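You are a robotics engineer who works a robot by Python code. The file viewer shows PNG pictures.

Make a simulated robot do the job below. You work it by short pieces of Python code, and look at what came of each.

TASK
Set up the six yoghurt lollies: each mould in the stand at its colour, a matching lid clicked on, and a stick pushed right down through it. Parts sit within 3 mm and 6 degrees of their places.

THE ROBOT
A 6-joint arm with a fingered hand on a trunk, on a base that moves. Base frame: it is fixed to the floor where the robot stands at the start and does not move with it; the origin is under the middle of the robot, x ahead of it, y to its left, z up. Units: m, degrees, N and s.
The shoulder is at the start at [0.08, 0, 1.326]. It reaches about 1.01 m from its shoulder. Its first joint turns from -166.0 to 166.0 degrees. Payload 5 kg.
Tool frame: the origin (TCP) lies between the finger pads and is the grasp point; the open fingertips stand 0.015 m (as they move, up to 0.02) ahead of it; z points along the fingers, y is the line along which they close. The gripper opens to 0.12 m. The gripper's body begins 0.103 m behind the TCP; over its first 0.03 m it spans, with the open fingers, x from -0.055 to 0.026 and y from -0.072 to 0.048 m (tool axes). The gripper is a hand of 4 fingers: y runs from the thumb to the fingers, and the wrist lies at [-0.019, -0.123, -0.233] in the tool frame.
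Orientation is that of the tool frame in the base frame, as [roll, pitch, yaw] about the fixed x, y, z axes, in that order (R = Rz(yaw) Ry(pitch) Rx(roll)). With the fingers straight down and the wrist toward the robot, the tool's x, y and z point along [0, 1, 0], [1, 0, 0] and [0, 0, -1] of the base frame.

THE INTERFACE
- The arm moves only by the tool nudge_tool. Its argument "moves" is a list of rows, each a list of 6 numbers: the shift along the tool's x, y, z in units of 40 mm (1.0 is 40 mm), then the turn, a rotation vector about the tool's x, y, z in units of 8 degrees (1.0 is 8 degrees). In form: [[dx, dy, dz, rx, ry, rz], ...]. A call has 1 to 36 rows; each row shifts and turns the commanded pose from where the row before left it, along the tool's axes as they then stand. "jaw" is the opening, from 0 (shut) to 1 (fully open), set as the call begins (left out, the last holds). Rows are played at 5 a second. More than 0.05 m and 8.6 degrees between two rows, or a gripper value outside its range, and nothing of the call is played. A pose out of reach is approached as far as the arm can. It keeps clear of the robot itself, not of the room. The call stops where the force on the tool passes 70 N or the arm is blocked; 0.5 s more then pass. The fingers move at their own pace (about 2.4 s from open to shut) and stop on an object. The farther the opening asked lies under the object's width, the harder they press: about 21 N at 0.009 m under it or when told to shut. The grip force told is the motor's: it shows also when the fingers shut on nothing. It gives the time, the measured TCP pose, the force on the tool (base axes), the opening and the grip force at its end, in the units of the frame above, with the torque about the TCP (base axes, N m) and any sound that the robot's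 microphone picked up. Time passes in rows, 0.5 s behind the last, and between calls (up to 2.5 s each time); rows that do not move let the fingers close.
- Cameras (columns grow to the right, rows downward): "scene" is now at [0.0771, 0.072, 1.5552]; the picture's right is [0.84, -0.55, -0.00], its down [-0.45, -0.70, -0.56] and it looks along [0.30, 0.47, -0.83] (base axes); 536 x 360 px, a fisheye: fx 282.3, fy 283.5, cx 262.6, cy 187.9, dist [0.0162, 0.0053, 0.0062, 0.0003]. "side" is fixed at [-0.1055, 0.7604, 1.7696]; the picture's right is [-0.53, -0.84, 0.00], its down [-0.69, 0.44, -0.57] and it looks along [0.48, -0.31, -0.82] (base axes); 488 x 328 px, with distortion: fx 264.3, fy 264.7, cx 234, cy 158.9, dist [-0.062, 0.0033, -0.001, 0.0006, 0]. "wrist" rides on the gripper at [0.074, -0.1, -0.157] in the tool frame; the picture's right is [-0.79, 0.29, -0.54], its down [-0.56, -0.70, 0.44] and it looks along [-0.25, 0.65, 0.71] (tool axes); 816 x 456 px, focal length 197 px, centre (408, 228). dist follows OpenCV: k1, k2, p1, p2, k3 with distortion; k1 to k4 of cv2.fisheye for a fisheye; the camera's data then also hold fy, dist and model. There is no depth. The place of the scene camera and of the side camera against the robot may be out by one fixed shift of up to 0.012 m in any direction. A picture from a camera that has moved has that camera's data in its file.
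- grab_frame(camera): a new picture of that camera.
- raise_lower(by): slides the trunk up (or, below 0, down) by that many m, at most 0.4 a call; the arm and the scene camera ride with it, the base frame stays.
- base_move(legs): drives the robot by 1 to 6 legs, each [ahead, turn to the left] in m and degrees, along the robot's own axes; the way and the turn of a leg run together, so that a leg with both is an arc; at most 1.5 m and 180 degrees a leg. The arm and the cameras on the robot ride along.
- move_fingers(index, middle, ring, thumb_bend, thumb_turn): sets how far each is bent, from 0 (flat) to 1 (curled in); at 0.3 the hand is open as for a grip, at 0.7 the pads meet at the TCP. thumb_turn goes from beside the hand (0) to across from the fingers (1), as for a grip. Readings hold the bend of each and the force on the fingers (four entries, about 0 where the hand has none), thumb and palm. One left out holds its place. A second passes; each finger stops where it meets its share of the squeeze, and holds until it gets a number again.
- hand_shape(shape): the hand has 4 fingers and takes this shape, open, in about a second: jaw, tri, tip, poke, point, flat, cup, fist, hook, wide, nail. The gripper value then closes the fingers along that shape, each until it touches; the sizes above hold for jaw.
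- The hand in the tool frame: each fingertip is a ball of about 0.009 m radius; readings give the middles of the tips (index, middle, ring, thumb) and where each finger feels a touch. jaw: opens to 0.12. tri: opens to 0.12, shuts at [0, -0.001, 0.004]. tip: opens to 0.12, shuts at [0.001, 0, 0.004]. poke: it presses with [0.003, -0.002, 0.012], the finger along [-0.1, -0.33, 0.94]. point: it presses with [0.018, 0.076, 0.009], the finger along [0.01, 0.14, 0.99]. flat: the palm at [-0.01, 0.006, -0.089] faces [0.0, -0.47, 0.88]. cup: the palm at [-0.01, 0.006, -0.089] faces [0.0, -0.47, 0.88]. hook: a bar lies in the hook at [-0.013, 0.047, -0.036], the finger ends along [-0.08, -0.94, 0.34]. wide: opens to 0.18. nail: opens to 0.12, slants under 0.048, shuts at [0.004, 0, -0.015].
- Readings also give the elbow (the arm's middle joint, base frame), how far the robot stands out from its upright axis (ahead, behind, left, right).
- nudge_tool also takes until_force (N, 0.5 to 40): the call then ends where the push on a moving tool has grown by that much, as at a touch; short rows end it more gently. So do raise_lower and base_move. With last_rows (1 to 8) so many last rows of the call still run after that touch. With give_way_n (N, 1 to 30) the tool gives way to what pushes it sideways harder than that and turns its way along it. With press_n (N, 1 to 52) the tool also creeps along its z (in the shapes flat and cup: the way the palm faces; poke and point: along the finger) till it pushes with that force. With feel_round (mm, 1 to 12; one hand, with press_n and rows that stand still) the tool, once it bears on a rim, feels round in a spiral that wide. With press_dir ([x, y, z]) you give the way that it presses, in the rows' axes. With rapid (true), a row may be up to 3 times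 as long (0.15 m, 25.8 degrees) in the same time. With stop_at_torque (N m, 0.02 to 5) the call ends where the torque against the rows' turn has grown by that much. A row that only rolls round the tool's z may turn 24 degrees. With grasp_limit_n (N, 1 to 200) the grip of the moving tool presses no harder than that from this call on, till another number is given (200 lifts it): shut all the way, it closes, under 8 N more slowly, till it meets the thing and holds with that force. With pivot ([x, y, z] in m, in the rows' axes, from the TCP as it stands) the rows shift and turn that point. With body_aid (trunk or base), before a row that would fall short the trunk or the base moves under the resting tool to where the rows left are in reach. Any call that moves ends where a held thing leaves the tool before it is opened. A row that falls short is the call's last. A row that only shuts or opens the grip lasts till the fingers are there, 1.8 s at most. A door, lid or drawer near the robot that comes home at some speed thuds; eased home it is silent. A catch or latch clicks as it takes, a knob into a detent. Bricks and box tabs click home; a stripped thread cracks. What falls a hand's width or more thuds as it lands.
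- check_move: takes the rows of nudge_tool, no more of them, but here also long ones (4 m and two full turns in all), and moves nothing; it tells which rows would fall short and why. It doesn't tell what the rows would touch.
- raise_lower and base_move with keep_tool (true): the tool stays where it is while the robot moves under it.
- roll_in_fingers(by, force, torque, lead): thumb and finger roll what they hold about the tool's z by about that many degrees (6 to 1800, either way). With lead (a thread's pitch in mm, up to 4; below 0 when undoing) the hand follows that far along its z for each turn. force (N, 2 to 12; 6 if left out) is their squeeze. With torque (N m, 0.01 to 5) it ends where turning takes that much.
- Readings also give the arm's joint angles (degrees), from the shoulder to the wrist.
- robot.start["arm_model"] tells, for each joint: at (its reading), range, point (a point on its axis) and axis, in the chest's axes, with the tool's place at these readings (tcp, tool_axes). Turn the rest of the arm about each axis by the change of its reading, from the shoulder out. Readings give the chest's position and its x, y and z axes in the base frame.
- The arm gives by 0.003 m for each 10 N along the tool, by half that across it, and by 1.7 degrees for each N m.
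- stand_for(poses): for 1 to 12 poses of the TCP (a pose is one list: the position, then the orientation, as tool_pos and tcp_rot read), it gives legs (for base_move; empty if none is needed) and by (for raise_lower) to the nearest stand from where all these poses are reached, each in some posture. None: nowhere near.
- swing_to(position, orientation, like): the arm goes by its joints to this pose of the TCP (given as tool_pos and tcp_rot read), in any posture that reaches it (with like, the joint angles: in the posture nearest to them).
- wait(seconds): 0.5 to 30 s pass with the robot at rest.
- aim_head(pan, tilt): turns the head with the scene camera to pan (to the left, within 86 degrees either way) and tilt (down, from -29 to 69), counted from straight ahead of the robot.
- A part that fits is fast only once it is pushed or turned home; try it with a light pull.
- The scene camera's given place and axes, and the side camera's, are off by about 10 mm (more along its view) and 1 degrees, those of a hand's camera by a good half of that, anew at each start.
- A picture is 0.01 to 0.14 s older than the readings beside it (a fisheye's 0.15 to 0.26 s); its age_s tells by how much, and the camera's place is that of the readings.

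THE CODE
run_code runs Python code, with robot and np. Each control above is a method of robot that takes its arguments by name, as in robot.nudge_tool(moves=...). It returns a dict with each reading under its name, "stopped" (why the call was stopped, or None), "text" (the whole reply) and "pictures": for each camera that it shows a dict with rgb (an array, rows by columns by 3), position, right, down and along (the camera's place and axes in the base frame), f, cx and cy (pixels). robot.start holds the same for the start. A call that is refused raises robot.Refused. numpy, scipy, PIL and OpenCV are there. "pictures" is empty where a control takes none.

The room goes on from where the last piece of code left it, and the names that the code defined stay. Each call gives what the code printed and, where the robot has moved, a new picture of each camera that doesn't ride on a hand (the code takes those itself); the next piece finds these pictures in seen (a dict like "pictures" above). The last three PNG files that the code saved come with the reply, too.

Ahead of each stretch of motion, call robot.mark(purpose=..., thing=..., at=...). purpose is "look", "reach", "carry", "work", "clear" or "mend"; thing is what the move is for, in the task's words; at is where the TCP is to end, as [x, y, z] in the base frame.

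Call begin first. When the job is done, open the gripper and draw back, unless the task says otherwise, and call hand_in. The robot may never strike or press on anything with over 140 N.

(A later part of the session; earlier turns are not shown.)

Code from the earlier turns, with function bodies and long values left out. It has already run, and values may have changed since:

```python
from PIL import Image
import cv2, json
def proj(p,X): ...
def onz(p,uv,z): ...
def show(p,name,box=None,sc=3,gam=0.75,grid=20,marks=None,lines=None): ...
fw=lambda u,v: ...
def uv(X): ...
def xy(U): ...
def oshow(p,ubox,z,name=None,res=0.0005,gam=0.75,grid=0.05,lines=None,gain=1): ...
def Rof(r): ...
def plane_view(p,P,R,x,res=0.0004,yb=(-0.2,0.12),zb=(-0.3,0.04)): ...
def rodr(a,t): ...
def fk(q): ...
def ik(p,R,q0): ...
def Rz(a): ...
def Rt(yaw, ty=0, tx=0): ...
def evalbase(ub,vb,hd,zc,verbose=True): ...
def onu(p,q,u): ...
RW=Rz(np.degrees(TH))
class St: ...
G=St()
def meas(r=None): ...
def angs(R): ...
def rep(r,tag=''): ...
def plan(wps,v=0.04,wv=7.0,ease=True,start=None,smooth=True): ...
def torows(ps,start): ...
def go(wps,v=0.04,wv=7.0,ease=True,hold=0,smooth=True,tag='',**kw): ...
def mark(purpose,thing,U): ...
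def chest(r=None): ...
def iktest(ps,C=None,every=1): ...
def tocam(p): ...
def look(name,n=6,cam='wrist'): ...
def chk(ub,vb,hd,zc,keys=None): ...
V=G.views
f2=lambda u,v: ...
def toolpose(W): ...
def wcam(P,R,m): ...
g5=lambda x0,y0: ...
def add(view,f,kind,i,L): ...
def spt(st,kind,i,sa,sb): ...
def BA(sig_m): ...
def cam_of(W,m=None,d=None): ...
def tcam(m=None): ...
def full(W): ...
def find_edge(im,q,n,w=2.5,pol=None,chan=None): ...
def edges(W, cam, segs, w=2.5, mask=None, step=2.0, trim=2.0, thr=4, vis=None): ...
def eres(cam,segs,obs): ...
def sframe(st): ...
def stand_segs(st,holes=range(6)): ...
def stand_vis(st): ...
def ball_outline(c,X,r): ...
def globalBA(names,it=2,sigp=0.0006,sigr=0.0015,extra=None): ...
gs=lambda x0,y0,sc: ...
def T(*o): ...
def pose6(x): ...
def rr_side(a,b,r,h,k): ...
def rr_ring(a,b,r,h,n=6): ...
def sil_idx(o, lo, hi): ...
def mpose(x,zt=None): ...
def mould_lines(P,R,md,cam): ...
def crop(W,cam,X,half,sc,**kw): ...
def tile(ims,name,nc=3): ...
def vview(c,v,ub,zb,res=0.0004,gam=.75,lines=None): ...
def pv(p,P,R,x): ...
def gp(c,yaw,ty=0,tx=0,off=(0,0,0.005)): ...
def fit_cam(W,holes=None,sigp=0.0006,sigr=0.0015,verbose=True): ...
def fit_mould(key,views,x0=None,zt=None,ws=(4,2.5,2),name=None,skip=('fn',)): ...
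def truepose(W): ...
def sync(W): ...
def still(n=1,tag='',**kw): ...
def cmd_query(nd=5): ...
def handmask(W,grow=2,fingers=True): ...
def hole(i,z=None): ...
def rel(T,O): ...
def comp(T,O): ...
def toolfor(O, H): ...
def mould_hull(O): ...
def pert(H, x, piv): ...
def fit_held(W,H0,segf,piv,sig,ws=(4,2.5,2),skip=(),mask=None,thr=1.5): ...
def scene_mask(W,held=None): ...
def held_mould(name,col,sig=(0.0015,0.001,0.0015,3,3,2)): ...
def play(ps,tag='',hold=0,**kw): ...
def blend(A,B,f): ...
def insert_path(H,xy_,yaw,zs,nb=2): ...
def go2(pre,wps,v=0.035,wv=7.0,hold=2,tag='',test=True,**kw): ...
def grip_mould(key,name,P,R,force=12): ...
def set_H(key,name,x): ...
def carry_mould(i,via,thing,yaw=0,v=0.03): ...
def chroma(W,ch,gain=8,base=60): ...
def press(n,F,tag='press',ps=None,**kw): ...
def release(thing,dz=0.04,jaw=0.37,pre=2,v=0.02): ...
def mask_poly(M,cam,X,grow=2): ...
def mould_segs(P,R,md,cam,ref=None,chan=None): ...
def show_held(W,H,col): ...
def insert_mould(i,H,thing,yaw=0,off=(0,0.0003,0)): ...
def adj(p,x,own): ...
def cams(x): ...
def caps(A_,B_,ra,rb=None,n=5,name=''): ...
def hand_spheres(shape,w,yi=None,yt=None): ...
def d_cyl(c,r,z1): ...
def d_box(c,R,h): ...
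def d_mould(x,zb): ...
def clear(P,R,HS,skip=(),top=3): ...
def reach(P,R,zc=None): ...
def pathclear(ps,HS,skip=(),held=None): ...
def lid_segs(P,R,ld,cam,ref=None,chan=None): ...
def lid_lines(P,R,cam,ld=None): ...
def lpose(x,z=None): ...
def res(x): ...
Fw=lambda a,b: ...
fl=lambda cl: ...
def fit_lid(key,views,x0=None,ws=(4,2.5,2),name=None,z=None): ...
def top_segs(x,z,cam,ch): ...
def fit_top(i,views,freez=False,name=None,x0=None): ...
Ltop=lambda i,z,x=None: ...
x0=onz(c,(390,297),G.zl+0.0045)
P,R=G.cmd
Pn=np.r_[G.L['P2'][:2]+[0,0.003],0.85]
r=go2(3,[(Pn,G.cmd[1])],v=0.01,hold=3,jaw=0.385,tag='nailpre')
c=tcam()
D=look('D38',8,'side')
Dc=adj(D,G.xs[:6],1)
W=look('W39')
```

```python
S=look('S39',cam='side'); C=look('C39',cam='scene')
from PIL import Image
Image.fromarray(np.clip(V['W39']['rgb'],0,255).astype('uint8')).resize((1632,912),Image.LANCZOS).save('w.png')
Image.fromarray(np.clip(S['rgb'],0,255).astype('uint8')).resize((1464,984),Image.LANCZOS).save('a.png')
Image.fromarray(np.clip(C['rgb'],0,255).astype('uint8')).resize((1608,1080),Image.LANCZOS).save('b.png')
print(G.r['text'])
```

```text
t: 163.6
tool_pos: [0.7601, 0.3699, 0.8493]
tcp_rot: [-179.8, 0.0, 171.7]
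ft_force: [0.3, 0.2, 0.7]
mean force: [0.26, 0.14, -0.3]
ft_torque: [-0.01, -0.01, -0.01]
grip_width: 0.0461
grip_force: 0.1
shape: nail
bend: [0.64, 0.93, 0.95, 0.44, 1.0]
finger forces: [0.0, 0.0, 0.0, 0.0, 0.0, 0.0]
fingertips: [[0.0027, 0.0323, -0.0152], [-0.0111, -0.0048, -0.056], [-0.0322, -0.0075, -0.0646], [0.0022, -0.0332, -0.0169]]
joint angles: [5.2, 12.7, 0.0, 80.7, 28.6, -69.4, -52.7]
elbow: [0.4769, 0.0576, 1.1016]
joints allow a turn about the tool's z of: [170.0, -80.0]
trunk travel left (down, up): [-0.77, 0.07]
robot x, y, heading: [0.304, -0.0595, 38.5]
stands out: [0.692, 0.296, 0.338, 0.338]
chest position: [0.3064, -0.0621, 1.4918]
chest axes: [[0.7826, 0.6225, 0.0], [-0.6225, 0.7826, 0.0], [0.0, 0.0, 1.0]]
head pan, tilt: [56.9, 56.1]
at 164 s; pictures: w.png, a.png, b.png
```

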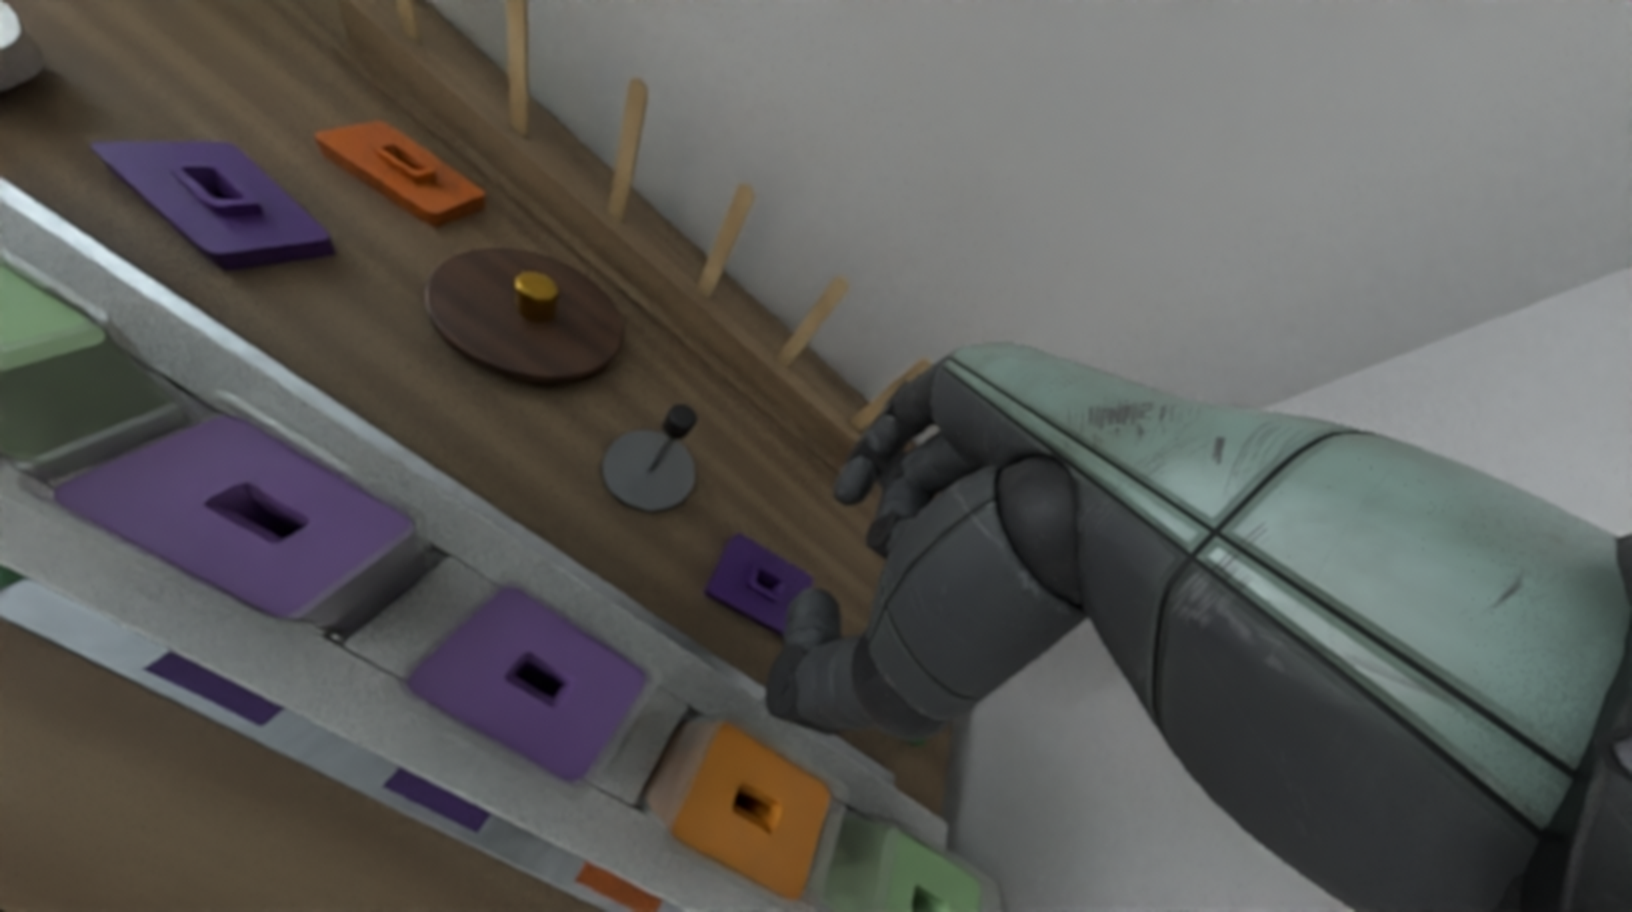

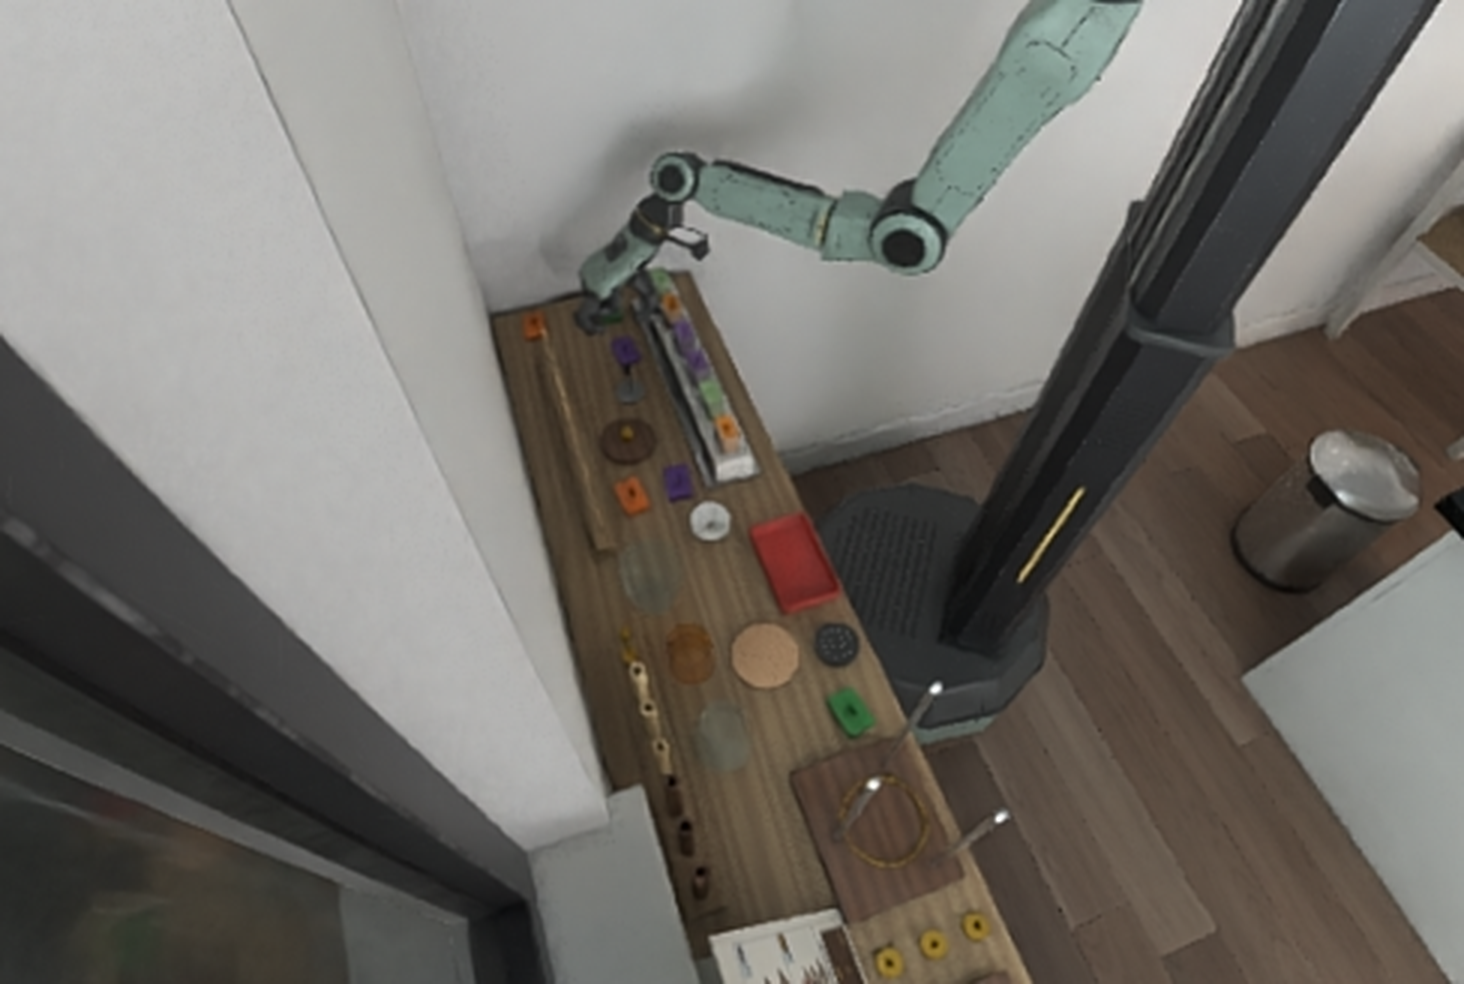

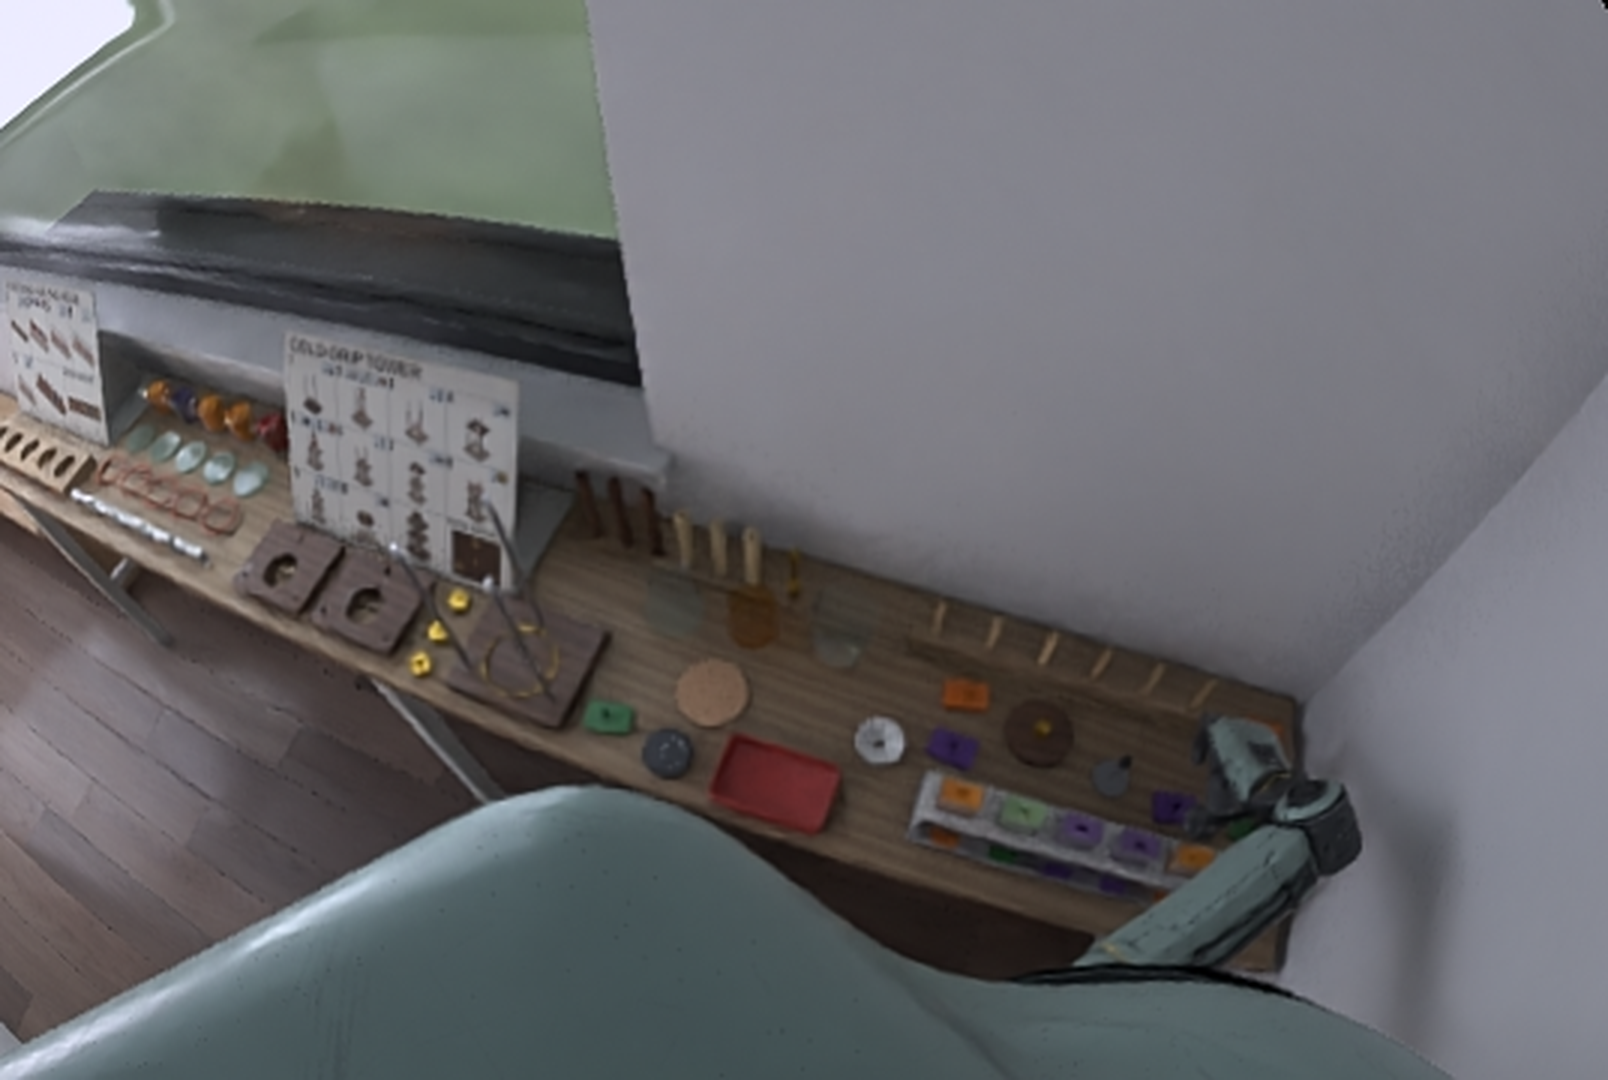

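```python
c=tcam(); W=V['W39']
ys=np.arange(-0.10,0.09,0.0002); zs=np.arange(-0.12,0.03,0.0002)
Y,Z=np.meshgrid(ys,zs); X=np.stack([np.full(Y.size,0.002),Y.ravel(),Z.ravel()],1)
q=proj(c,X).astype(np.float32)
im=cv2.remap(W['f32'],q[:,0].reshape(Y.shape),q[:,1].reshape(Y.shape),cv2.INTER_CUBIC)
im=np.clip(255*(np.clip(im,0,255)/255)**0.6,0,255).astype(np.uint8).copy()
for y in np.arange(-0.1,0.09,0.01):
    a=int(round((y+0.1)/0.0002)); cv2.line(im,(a,0),(a,10),(255,255,0),1); cv2.putText(im,'%d'%round(y*1000),(a-12,22),0,0.4,(255,255,0),1)
for z in np.arange(-0.12,0.03,0.01):
    a=int(round((z+0.12)/0.0002)); cv2.line(im,(0,a),(10,a),(255,255,0),1); cv2.putText(im,'%d'%round(z*1000),(12,a+4),0,0.4,(255,255,0),1)
for t in G.r['fingertips']:
    cv2.circle(im,(int((t[1]+0.1)/0.0002),int((t[2]+0.12)/0.0002)),45,(255,0,0),1)
Image.fromarray(im).save('a.png')
show(W,'b.png',(370,160,560,390),sc=5,gam=0.55)
print(c)
```

```text
{'position': array([ 0.074 , -0.0879, -0.1514]), 'right': array([-0.7845,  0.2941, -0.546 ]), 'down': array([-0.5649, -0.7023,  0.4333]), 'along': array([-0.256 ,  0.6483,  0.7171]), 'f': np.float64(197.3), 'cx': np.float64(408.0), 'cy': np.float64(228.0)}
at 164 s; pictures: a.png, b.png
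```

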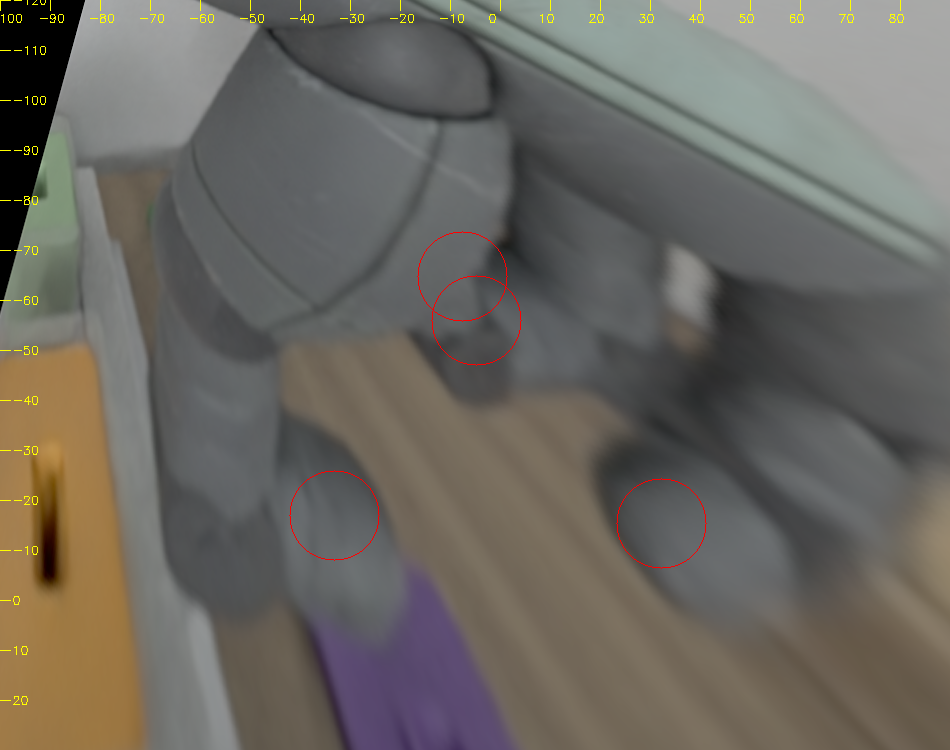

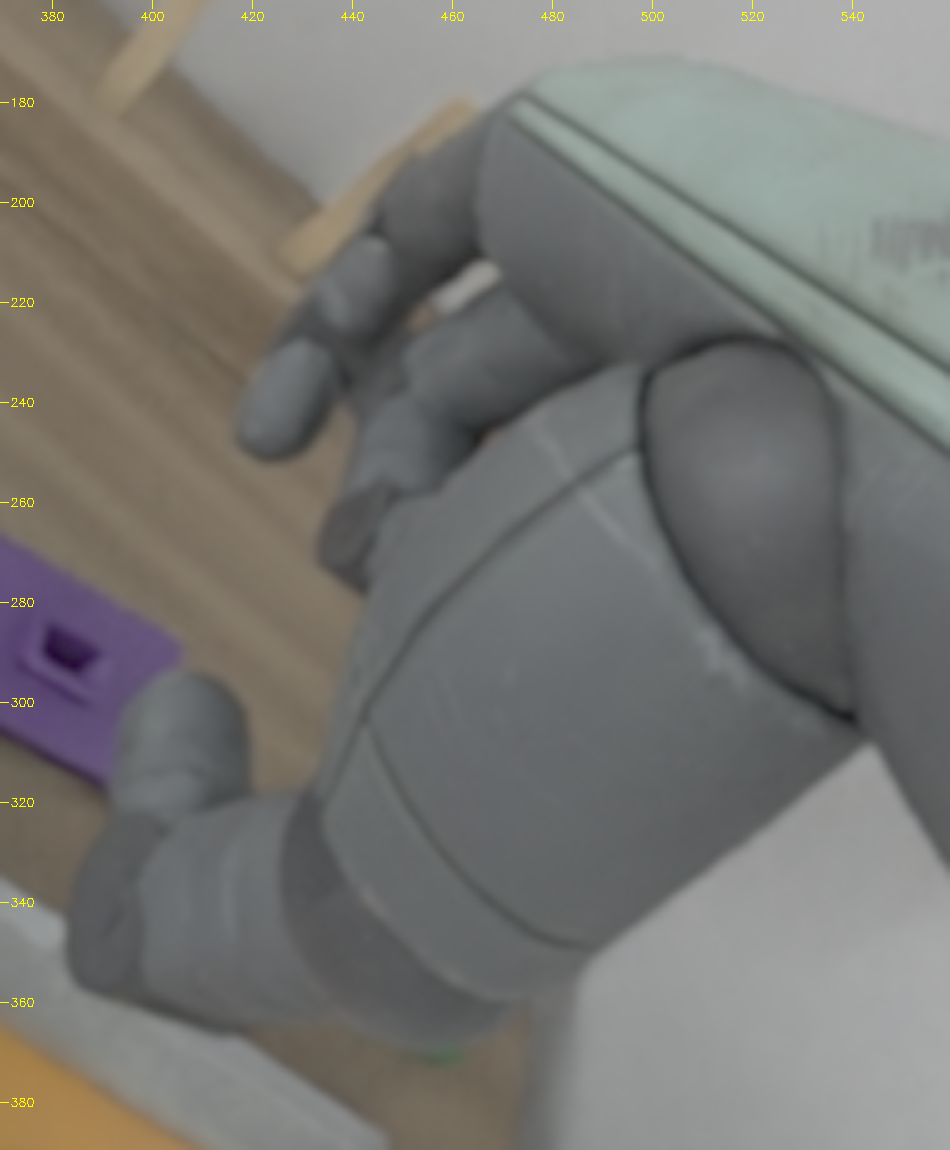

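```python
for r in G.log[-16:]:
    P,R=meas(r)
    print(r['t'],r.get('shape'),np.round(P,4),np.round(angs(R),1),'F',np.round(RW.T@np.array(r['ft_force']),1),'w',r['grip_width'],'gf',r['grip_force'],'stop',r['stopped'])
    print('     tips',r['fingertips'],'bend',r['bend'],'ff',r['finger forces'])
    print('     tipsW z',np.round((np.array(r['fingertips'])@R.T+P)[:,1:],4).tolist(), {k:r[k] for k in r if 'touch' in k or 'sound' in k})
print([k for k in V if k[0]=='W'])
```

```text
135.3 tip [0.4516 0.4507 0.9222] [98.7 14.6 -4.2] F [-0.2  0.6 -0.8] w 0.0246 gf 12.1 stop None
     tips [[0.0009, 0.0194, 0.0036], [-0.0105, -0.0031, -0.0698], [-0.0334, -0.0048, -0.0767], [0.0013, -0.0235, 0.0038]] bend [0.63, 1.0, 1.0, 0.61, 1.0] ff [9.4, 0.0, 0.0, 0.0, 9.5, 0.0]
     tipsW z [[0.4698, 0.9203], [0.4467, 0.9867], [0.4482, 0.9875], [0.4274, 0.9172]] {'touch': [[0.0012, 0.013, 0.0032], None, None, [0.0001, -0.015, 0.0024]]}
138.2 tip [0.452  0.4509 0.8725] [94.6 13.6 -2. ] F [ 0.5  0.8 -0.6] w 0.0253 gf 12.0 stop None
     tips [[0.0011, 0.0202, 0.0052], [-0.0105, -0.0031, -0.0698], [-0.0334, -0.0048, -0.0767], [-0.0001, -0.0212, 0.0028]] bend [0.62, 1.0, 1.0, 0.61, 1.0] ff [9.6, 0.0, 0.1, 0.0, 9.5, 0.0]
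     tipsW z [[0.471, 0.8684], [0.4475, 0.9377], [0.4475, 0.939], [0.4298, 0.869]] {'touch': [[0.0019, 0.0134, 0.0034], None, None, [-0.0015, -0.014, 0.0038]]}
139.0 tip [0.4534 0.4507 0.8718] [94.6 13.6 -2.3] F [-0.1 -0.2  3. ] w 0.0256 gf 12.0 stop None
     tips [[0.0011, 0.0202, 0.0052], [-0.0105, -0.0031, -0.0698], [-0.0334, -0.0048, -0.0767], [-0.0001, -0.0212, 0.0028]] bend [0.62, 1.0, 1.0, 0.61, 1.0] ff [9.9, 0.0, 0.0, 0.0, 10.4, 0.0]
     tipsW z [[0.4709, 0.8678], [0.447, 0.937], [0.4469, 0.9382], [0.4296, 0.8682]] {'touch': [[0.0024, 0.0136, 0.0044], None, None, [-0.0013, -0.0144, 0.0027]]}
141.8 tip [0.4517 0.4503 0.9135] [94.6 13.5 -2.3] F [-0.7 -0.6 -0.8] w 0.044 gf 0.0 stop None
     tips [[0.0001, 0.0306, 0.0056], [-0.0117, -0.005, -0.0563], [-0.0329, -0.0078, -0.0655], [-0.0005, -0.0334, 0.0038]] bend [0.55, 0.93, 0.95, 0.56, 1.0] ff [0.0, 0.1, 0.0, 0.1, 0.0, 0.0]
     tipsW z [[0.4809, 0.9093], [0.445, 0.9653], [0.4437, 0.9692], [0.4171, 0.9084]] {}
142.7 tri [0.4516 0.4504 0.9132] [94.5 13.5 -2. ] F [0.1 0.2 0. ] w 0.1111 gf 0.1 stop None
     tips [[0.0101, 0.0683, 0.0041], [-0.0109, 0.0656, 0.0038], [-0.0329, -0.0078, -0.0655], [0.0, -0.0699, 0.0028]] bend [0.31, 0.32, 0.95, 0.34, 0.98] ff [0.0, 0.0, 0.0, 0.0, 0.1, 0.0]
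     tipsW z [[0.5178, 0.9139], [0.5167, 0.9092], [0.444, 0.9689], [0.3807, 0.9081]] {}
145.7 tri [0.6498 0.544  0.8286] [92.4  0.2 -1.4] F [-0.2 -0.9 -0.7] w 0.0477 gf 0.1 stop None
     tips [[0.01, 0.0327, 0.0047], [-0.0114, 0.0323, 0.0035], [-0.0332, -0.0079, -0.0652], [-0.0001, -0.0332, 0.0028]] bend [0.54, 0.55, 0.95, 0.54, 1.0] ff [0.0, 0.0, 0.0, 0.0, 0.0, 0.0]
     tipsW z [[0.5764, 0.8247], [0.5768, 0.8259], [0.5359, 0.8935], [0.5109, 0.825]] {}
148.2 tri [0.6487 0.545  0.806 ] [92.4  0.2 -1.3] F [ 0.5 -0.6  0.1] w 0.0474 gf 0.1 stop stopped in row 10: the force on the tool changed by as much as was asked; the commanded pose now lies on the row's line, as far along as the tool got
     tips [[0.01, 0.0327, 0.0047], [-0.0114, 0.0323, 0.0035], [-0.0332, -0.0079, -0.0652], [0.0001, -0.0335, 0.0029]] bend [0.54, 0.55, 0.95, 0.54, 1.0] ff [0.1, 0.0, 0.0, 0.0, 0.4, 0.1]
     tipsW z [[0.5773, 0.8021], [0.5778, 0.8032], [0.537, 0.8709], [0.5116, 0.8023]] {'touch': [None, None, None, [0.0051, -0.0385, 0.0148]]}
149.0 tri [0.6494 0.5455 0.8051] [92.4  0.1  0.7] F [-0.5  1.   1.6] w 0.0457 gf 0.1 stop None
     tips [[0.01, 0.0327, 0.0047], [-0.0114, 0.0323, 0.0035], [-0.0332, -0.0079, -0.0652], [-0.0001, -0.0336, 0.004]] bend [0.55, 0.55, 0.95, 0.56, 1.0] ff [1.3, 0.2, 0.1, 0.1, 1.0, 0.0]
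     tipsW z [[0.5777, 0.8], [0.5782, 0.8012], [0.5398, 0.8703], [0.5119, 0.8015]] {'touch': [[0.017, 0.0323, 0.0151], None, None, [0.0043, -0.038, 0.0155]]}
150.3 tri [0.6497 0.5464 0.8059] [92.4  0.1  0.2] F [-1.3  2.5  5.3] w 0.0342 gf 5.6 stop None
     tips [[0.0107, 0.023, 0.0062], [-0.0117, 0.0276, 0.0042], [-0.0332, -0.0079, -0.0652], [0.0008, -0.0288, 0.0023]] bend [0.6, 0.58, 0.95, 0.57, 1.0] ff [5.6, 0.0, 0.0, 0.1, 0.7, 0.0]
     tipsW z [[0.5689, 0.7996], [0.5744, 0.8016], [0.5401, 0.8711], [0.5176, 0.8037]] {'touch': [[0.0126, 0.0226, 0.014], None, None, [-0.0008, -0.0214, 0.0069]]}
151.5 tri [0.6487 0.5454 0.8056] [92.5  0.1  0.8] F [-0.3  0.1  2.4] w 0.0307 gf 10.0 stop None
     tips [[0.0102, 0.0226, 0.0048], [-0.0109, 0.0239, 0.0039], [-0.0332, -0.0067, -0.0761], [-0.0004, -0.0255, 0.0039]] bend [0.61, 0.61, 1.0, 0.59, 1.0] ff [5.8, 3.0, 0.1, 0.1, 8.1, 0.0]
     tipsW z [[0.5675, 0.8005], [0.5697, 0.8013], [0.5412, 0.8817], [0.5199, 0.8021]] {'touch': [[0.0113, 0.0156, 0.007], [-0.0112, 0.0169, 0.0057], None, [-0.0003, -0.0199, 0.0073]]}
152.8 tri [0.6496 0.5445 0.8244] [92.5  0.1  0.8] F [ 0.  -0.5 -0.4] w 0.0215 gf 10.1 stop None
     tips [[0.0108, 0.0167, 0.0056], [-0.0112, 0.0197, 0.0033], [-0.0331, -0.0044, -0.077], [-0.001, -0.0212, 0.0036]] bend [0.64, 0.63, 1.0, 0.62, 1.0] ff [4.7, 3.1, 0.1, 0.0, 8.2, 0.1]
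     tipsW z [[0.5606, 0.8186], [0.5646, 0.8208], [0.5426, 0.9014], [0.5233, 0.8211]] {'touch': [[0.0107, 0.0112, 0.0066], [-0.0108, 0.0129, 0.0065], None, [-0.0048, -0.0188, 0.0111]]}
154.8 tri [0.6502 0.5474 0.8116] [92.5  0.1  0.8] F [ 0.3 -0.1 -0.5] w 0.0201 gf 9.9 stop stopped in row 7: the force on the tool changed by as much as was asked; the commanded pose now lies on the row's line, as far along as the tool got
     tips [[0.0108, 0.0167, 0.0056], [-0.0126, 0.0188, 0.004], [-0.0333, -0.0048, -0.0776], [-0.001, -0.0212, 0.0036]] bend [0.64, 0.63, 1.0, 0.62, 1.0] ff [4.2, 3.7, 0.1, 0.0, 9.4, 0.1]
     tipsW z [[0.5635, 0.8058], [0.5667, 0.8073], [0.5452, 0.8892], [0.5262, 0.8083]] {'touch': [[0.0105, 0.0106, 0.0084], [-0.0123, 0.0129, 0.0075], None, [-0.0055, -0.0191, 0.0114]]}
157.4 tri [0.6488 0.5464 0.8313] [92.5  0.   0.8] F [-0.1 -0.5  0. ] w 0.0464 gf 0.1 stop None
     tips [[0.0111, 0.0321, 0.0054], [-0.0104, 0.0315, 0.0048], [-0.0322, -0.0075, -0.0646], [0.0004, -0.0345, 0.003]] bend [0.54, 0.54, 0.95, 0.54, 1.0] ff [0.1, 0.0, 0.1, 0.0, 0.0, 0.0]
     tipsW z [[0.578, 0.8255], [0.5783, 0.8261], [0.5413, 0.896], [0.5119, 0.8288]] {}
158.8 tri [0.6494 0.5542 0.8714] [95.2 -0.1  0.2] F [0.2 0.  0.7] w 0.0466 gf 0.1 stop None
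     tips [[0.0111, 0.0321, 0.0054], [-0.0104, 0.0315, 0.0048], [-0.0322, -0.0075, -0.0646], [0.0009, -0.034, 0.0029]] bend [0.54, 0.54, 0.95, 0.54, 1.0] ff [0.0, 0.0, 0.0, 0.0, 0.0, 0.0]
     tipsW z [[0.5851, 0.8659], [0.5865, 0.8665], [0.5499, 0.9361], [0.5203, 0.8686]] {}
159.7 nail [0.6494 0.5543 0.8714] [95.2  0.   0.2] F [0.4 0.4 0.5] w 0.1157 gf 0.0 stop None
     tips [[0.0008, 0.0689, 0.0035], [-0.0123, -0.0054, -0.0521], [-0.0322, -0.0075, -0.0646], [0.0011, -0.0692, 0.0022]] bend [0.3, 0.91, 0.95, 0.3, 0.97] ff [0.1, 0.1, 0.1, 0.1, 0.0, 0.1]
     tipsW z [[0.6229, 0.8677], [0.5502, 0.9235], [0.55, 0.936], [0.4853, 0.8694]] {}
163.6 nail [0.6527 0.5371 0.8493] [95.2  0.   0.2] F [0.2 0.3 0.7] w 0.0461 gf 0.1 stop None
     tips [[0.0027, 0.0323, -0.0152], [-0.0111, -0.0048, -0.056], [-0.0322, -0.0075, -0.0646], [0.0022, -0.0332, -0.0169]] bend [0.64, 0.93, 0.95, 0.44, 1.0] ff [0.0, 0.0, 0.0, 0.0, 0.0, 0.0]
     tipsW z [[0.5691, 0.8644], [0.5335, 0.9053], [0.5328, 0.9139], [0.5039, 0.8663]] {}
['W0', 'W1', 'W2', 'W3', 'W4', 'W5', 'W6', 'W7', 'W8', 'W9', 'W10', 'W11', 'W12', 'W13', 'W14', 'W15', 'W16', 'W17', 'W18', 'W19', 'W20', 'W21', 'W22', 'W23', 'W24', 'W25', 'W26', 'W27', 'W28', 'W29', 'W30', 'W31', 'W32', 'W33', 'W34', 'W35', 'W36', 'W37', 'W38', 'W39']
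at 164 s; pictures: none, as the robot has not moved
```

```python
mark('reach','purple lid',(0.6515,0.5327,0.792))
go2(0,[(np.array([0.6515,0.537,0.838]),Rt(95.3))],v=0.003,hold=2,jaw=0.18,tag='narrow')
print(G.r['fingertips'],G.r['bend'])
W=look('W40')
def handview(W,x=0.002):
    c=tcam(); ys=np.arange(-0.10,0.09,0.0002); zs=np.arange(-0.12,0.03,0.0002)
    Y,Z=np.meshgrid(ys,zs); X=np.stack([np.full(Y.size,x),Y.ravel(),Z.ravel()],1)
    q=proj(c,X).astype(np.float32)
    im=cv2.remap(W['f32'],q[:,0].reshape(Y.shape),q[:,1].reshape(Y.shape),cv2.INTER_CUBIC)
    im=np.clip(255*(np.clip(im,0,255)/255)**0.6,0,255).astype(np.uint8).copy()
    for y in np.arange(-0.1,0.09,0.01):
        a=int(round((y+0.1)/0.0002)); cv2.line(im,(a,0),(a,im.shape[0] if -0.075<y<-0.045 else 10),(255,255,0),1); cv2.putText(im,'%d'%round(y*1000),(a-12,22),0,0.4,(255,255,0),1)
    for z in np.arange(-0.12,0.03,0.01):
        a=int(round((z+0.12)/0.0002)); cv2.line(im,(0,a),(10,a),(255,255,0),1); cv2.putText(im,'%d'%round(z*1000),(12,a+4),0,0.4,(255,255,0),1)
    for t in W['tips']: cv2.circle(im,(int((t[1]+0.1)/0.0002),int((t[2]+0.12)/0.0002)),45,(255,0,0),1)
    return im
Image.fromarray(handview(W)).save('a.png')
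show(W,'b.png',(330,190,520,390),sc=5,gam=0.55)
```

```text
narrow t 166.8 P [0.6501 0.5367 0.8391] ang [95.2  0.   0.2] F [ 0.8  0.4 -1.3] T [0.   0.03 0.03] w 0.0209 gf 0.1 q [5.0, 12.8, 0.0, 78.5, 28.9, -67.5, -53.6] zc 1.4918 stop None
    mean force [0.1, 0.1, 0.29]
    joints allow a turn about the tool's z of [170.0, -70.0]
    rows 9 meas-cmd mm [-1.4 -0.3  1.1] deg [-0.2  -0.02 -0.1 ] cmd-last [0. 0. 0.]
[[0.0029, 0.0205, -0.0136], [-0.0118, -0.0041, -0.0561], [-0.0332, -0.009, -0.0658], [0.0027, -0.0212, -0.0169]] [0.72, 0.93, 0.95, 0.48, 1.0]
at 167 s; pictures: scene, side, a.png, b.png
```

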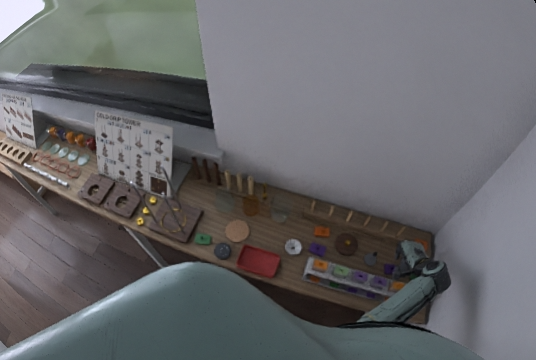

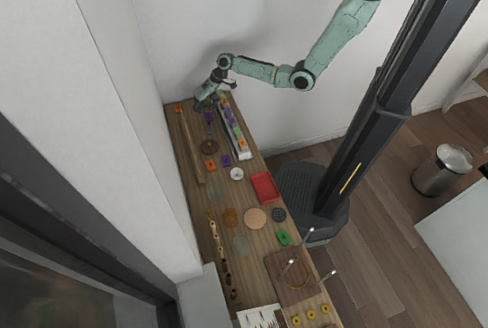

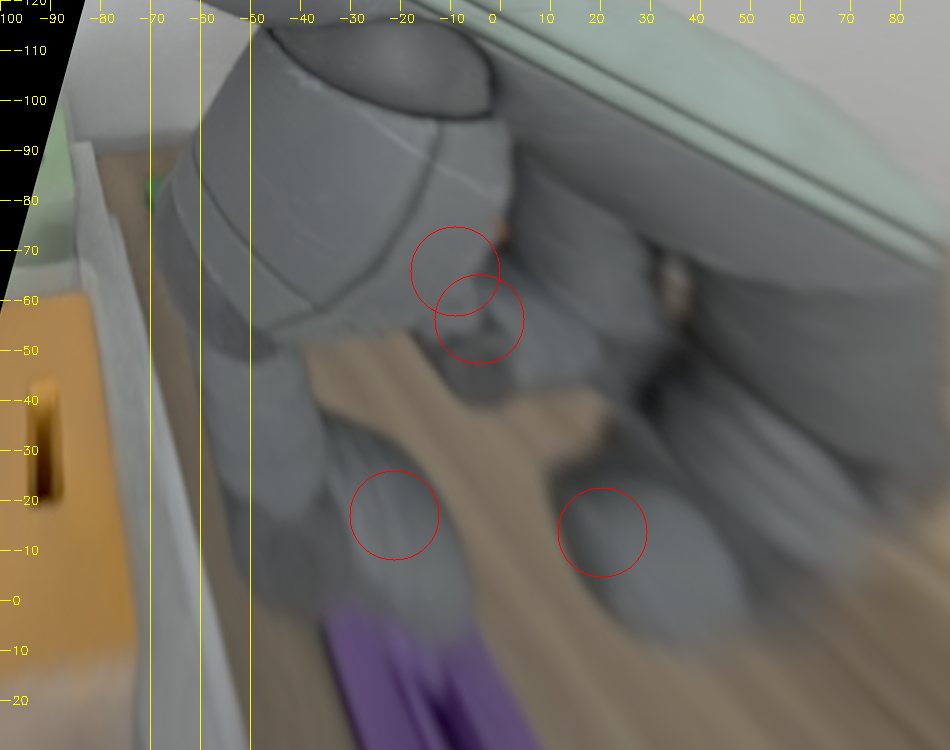

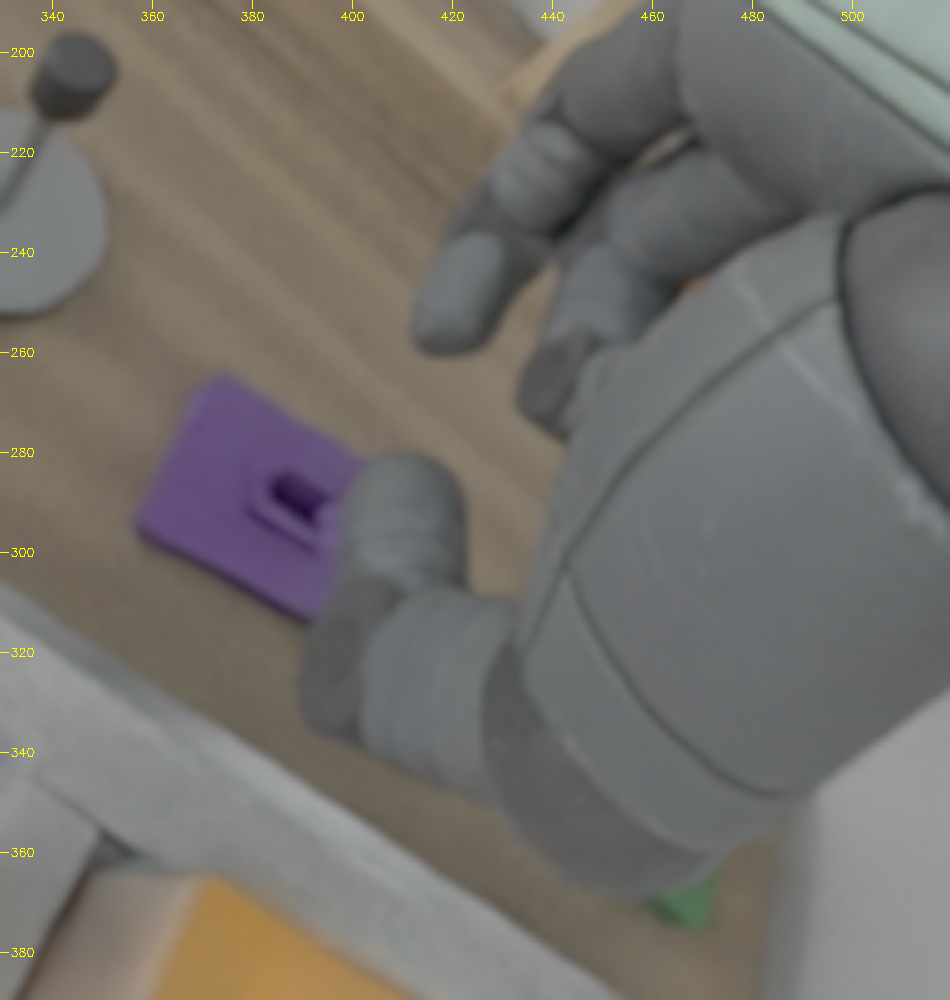

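```python
handmask0=handmask
def nail_caps(t):
    t=np.array(t); yt=t[3][1]; yi=t[0][1]
    ip=np.array([0.002,yt-0.0225,-0.024]); mc=np.array([0.0,-0.052,-0.075]); dip=np.array([0.004,yi+0.017,-0.024]); pip=np.array([0.007,0.047+0.6*yi,-0.040])
    return [(np.array([0,-0.03,-0.105]),mc,.02,.017,'thumb'),(mc,ip,.0125,.012,'thumb'),(ip,t[3],.0115,.009,'thumb'),(np.array([0.01,0.038,-0.078]),pip,.012,.0105,'index'),(pip,dip,.0105,.0095,'index'),(dip,t[0],.0095,.0085,'index')]
def handmask(W,grow=2,fingers=True):
    t=W['tips']
    if t[3][2]>-0.008: return handmask0(W,grow,fingers)
    M=np.zeros((456,816),np.uint8); c=tcam()
    cv2.fillPoly(M,[np.array([(466,180),(495,168),(600,195),(690,210),(816,262),(816,456),(665,456),(590,390),(540,308),(470,342),(447,348),(430,338),(432,305),(438,275),(433,265),(445,235),(465,215)],np.int32)],255)
    for A,B,ra,rb,_ in nail_caps(t):
        for s_ in np.linspace(0,1,12):
            X=A*(1-s_)+B*s_; q=proj(c,X)[0]; dpt=(X-c['position'])@c['along']
            cv2.circle(M,(int(round(q[0])),int(round(q[1]))),int(np.ceil((ra*(1-s_)+rb*s_)*197/dpt*1.05)),255,-1)
    return cv2.dilate(M,np.ones((2*grow+1,2*grow+1),np.uint8))
def nail_spheres(t):
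    H=hand_spheres('tip',0.02); keep=[i for i,n in enumerate(H[2]) if n not in('thumb','index')]
    S=[(H[0][i],H[1][i],H[2][i]) for i in keep]
    for A,B,ra,rb,n in nail_caps(t): S+=caps(A,B,ra,rb,6,n)
    return np.array([a[0] for a in S]),np.array([a[1] for a in S]),[a[2] for a in S]
M=handmask(V['W40'],0); im=show(V['W40'],None,(330,170,520,390),sc=4,gam=0.55)
cs,_=cv2.findContours(cv2.resize(M[170:390,330:520],None,fx=4,fy=4,interpolation=cv2.INTER_NEAREST),cv2.RETR_LIST,cv2.CHAIN_APPROX_NONE); cv2.drawContours(im,cs,-1,(255,0,0),1); Image.fromarray(im).save('b.png')
x=fit_lid('P2',['W40'],name='a.png'); x=fit_lid('P2',['W39','W40'],name='w.png')
```

```text
lid P2 [0.6516 0.5331 7.0029] n 74 med 0.52 px
lid P2 [0.6516 0.5331 6.9389] n 156 med 0.43 px
at 167 s; pictures: b.png, a.png, w.png
```

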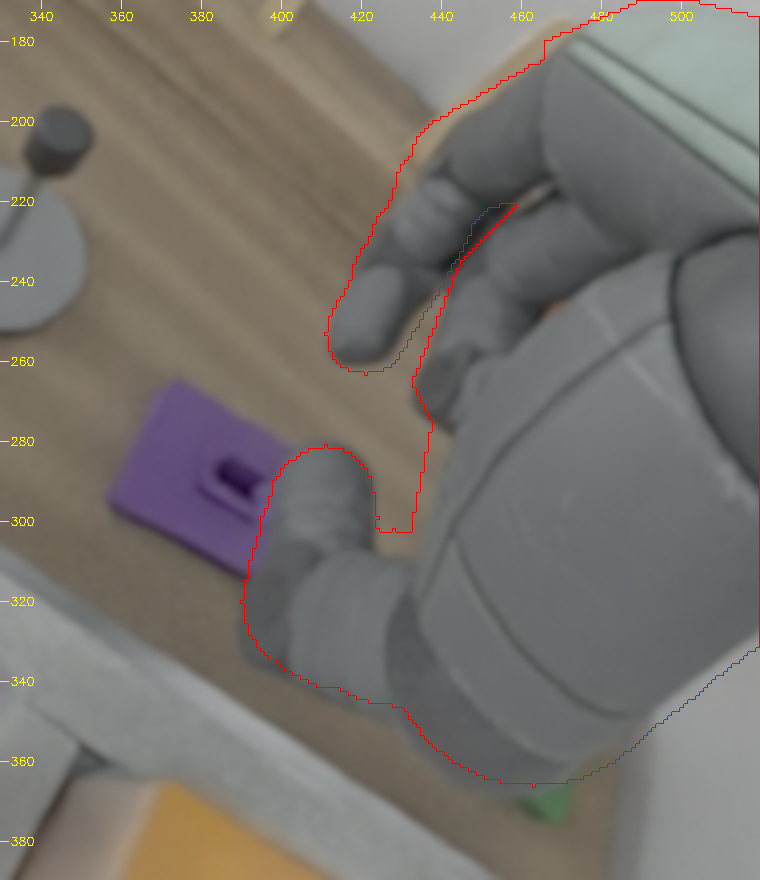

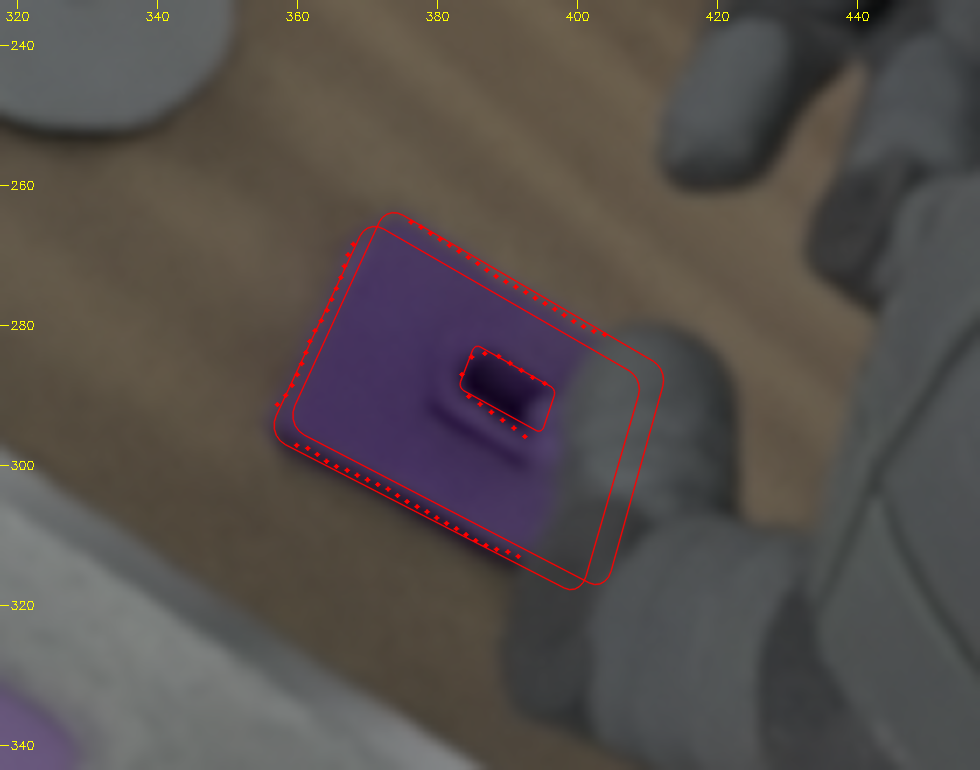

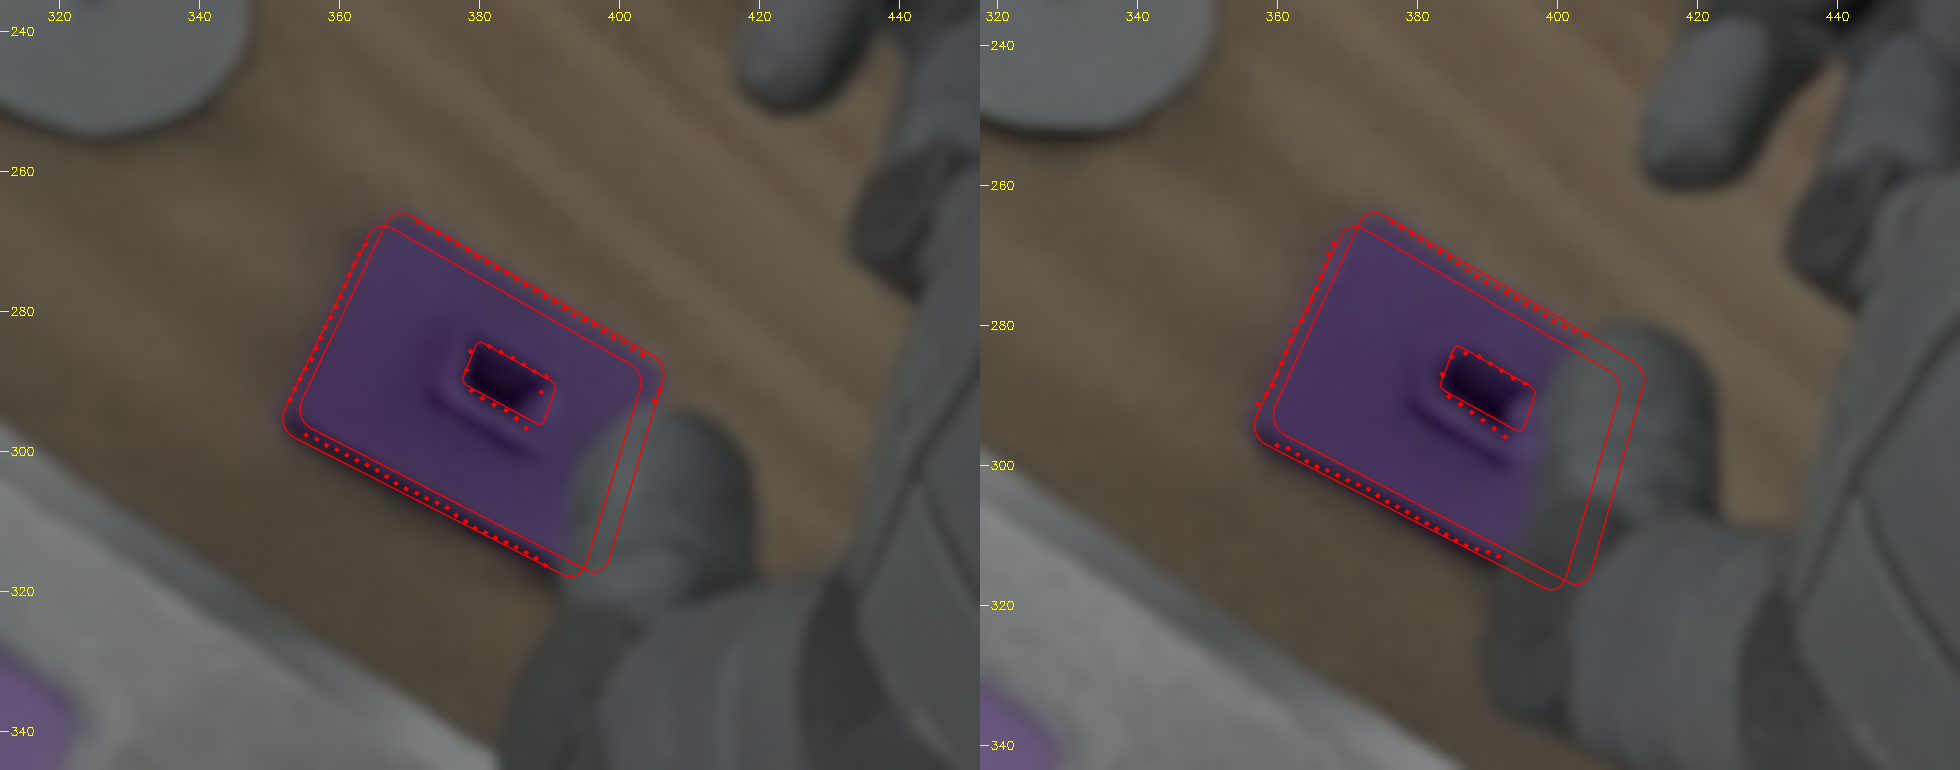

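```python
G.L['P2']=np.array([0.6516,0.5331,6.2])
R=Rt(96.0); P=np.array([0.6516,0.5331,0])-R@np.array([0.003,-0.0035,0])
print(P)
mark('reach','purple lid',(P[0],P[1],0.792))
zs=[0.833,0.828,0.823,0.818,0.813,0.808,0.804,0.800,0.797,0.7945,0.7925,0.791,0.7895,0.788,0.7865]
ps=[]
for k,z in enumerate(zs):
    O=blend(G.cmd,(P,R),min(1,(k+1)/3)); O[0][2]=z; ps.append(O)
r=play(ps,'down',until_force=2.5); print(r['fingertips'],r.get('touch'),r['finger forces'])
W=look('W41'); show(W,'b.png',(330,190,520,390),sc=5,gam=0.55)
```

```text
[0.6542 0.5369 0.    ]
down t 170.0 P [0.6537 0.5379 0.7921] ang [96.1  0.1  0.2] F [-0.1 -0.3  0.6] T [-0.05 -0.    0.  ] w 0.021 gf 0.0 q [5.4, 14.8, 0.0, 67.9, 31.5, -60.9, -59.7] zc 1.4917 stop stopped in row 13: the force on the tool changed by as much as was asked; the commanded pose now lies on the row's line, as far along as the tool got
    touch [None, None, None, [-0.0013, -0.0147, -0.0053]]
    joints allow a turn about the tool's z of [150.0, -50.0]
    stopped in row 13 the force on the tool changed by as much as was asked; the commanded pose now lies on the row's line, as far along as the tool got
    rows 15 meas-cmd mm [-0.3  0.9 -0.3] deg [-0.21  0.08  0.1 ] cmd-last [-0.2  0.1  5.9]
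[[0.0029, 0.0205, -0.0136], [-0.0118, -0.0041, -0.0561], [-0.0332, -0.009, -0.0658], [0.0027, -0.0209, -0.0172]] [None, None, None, [-0.0013, -0.0147, -0.0053]] [0.0, 0.1, 0.0, 0.0, 0.5, 0.0]
at 170 s; pictures: scene, side, b.png
```

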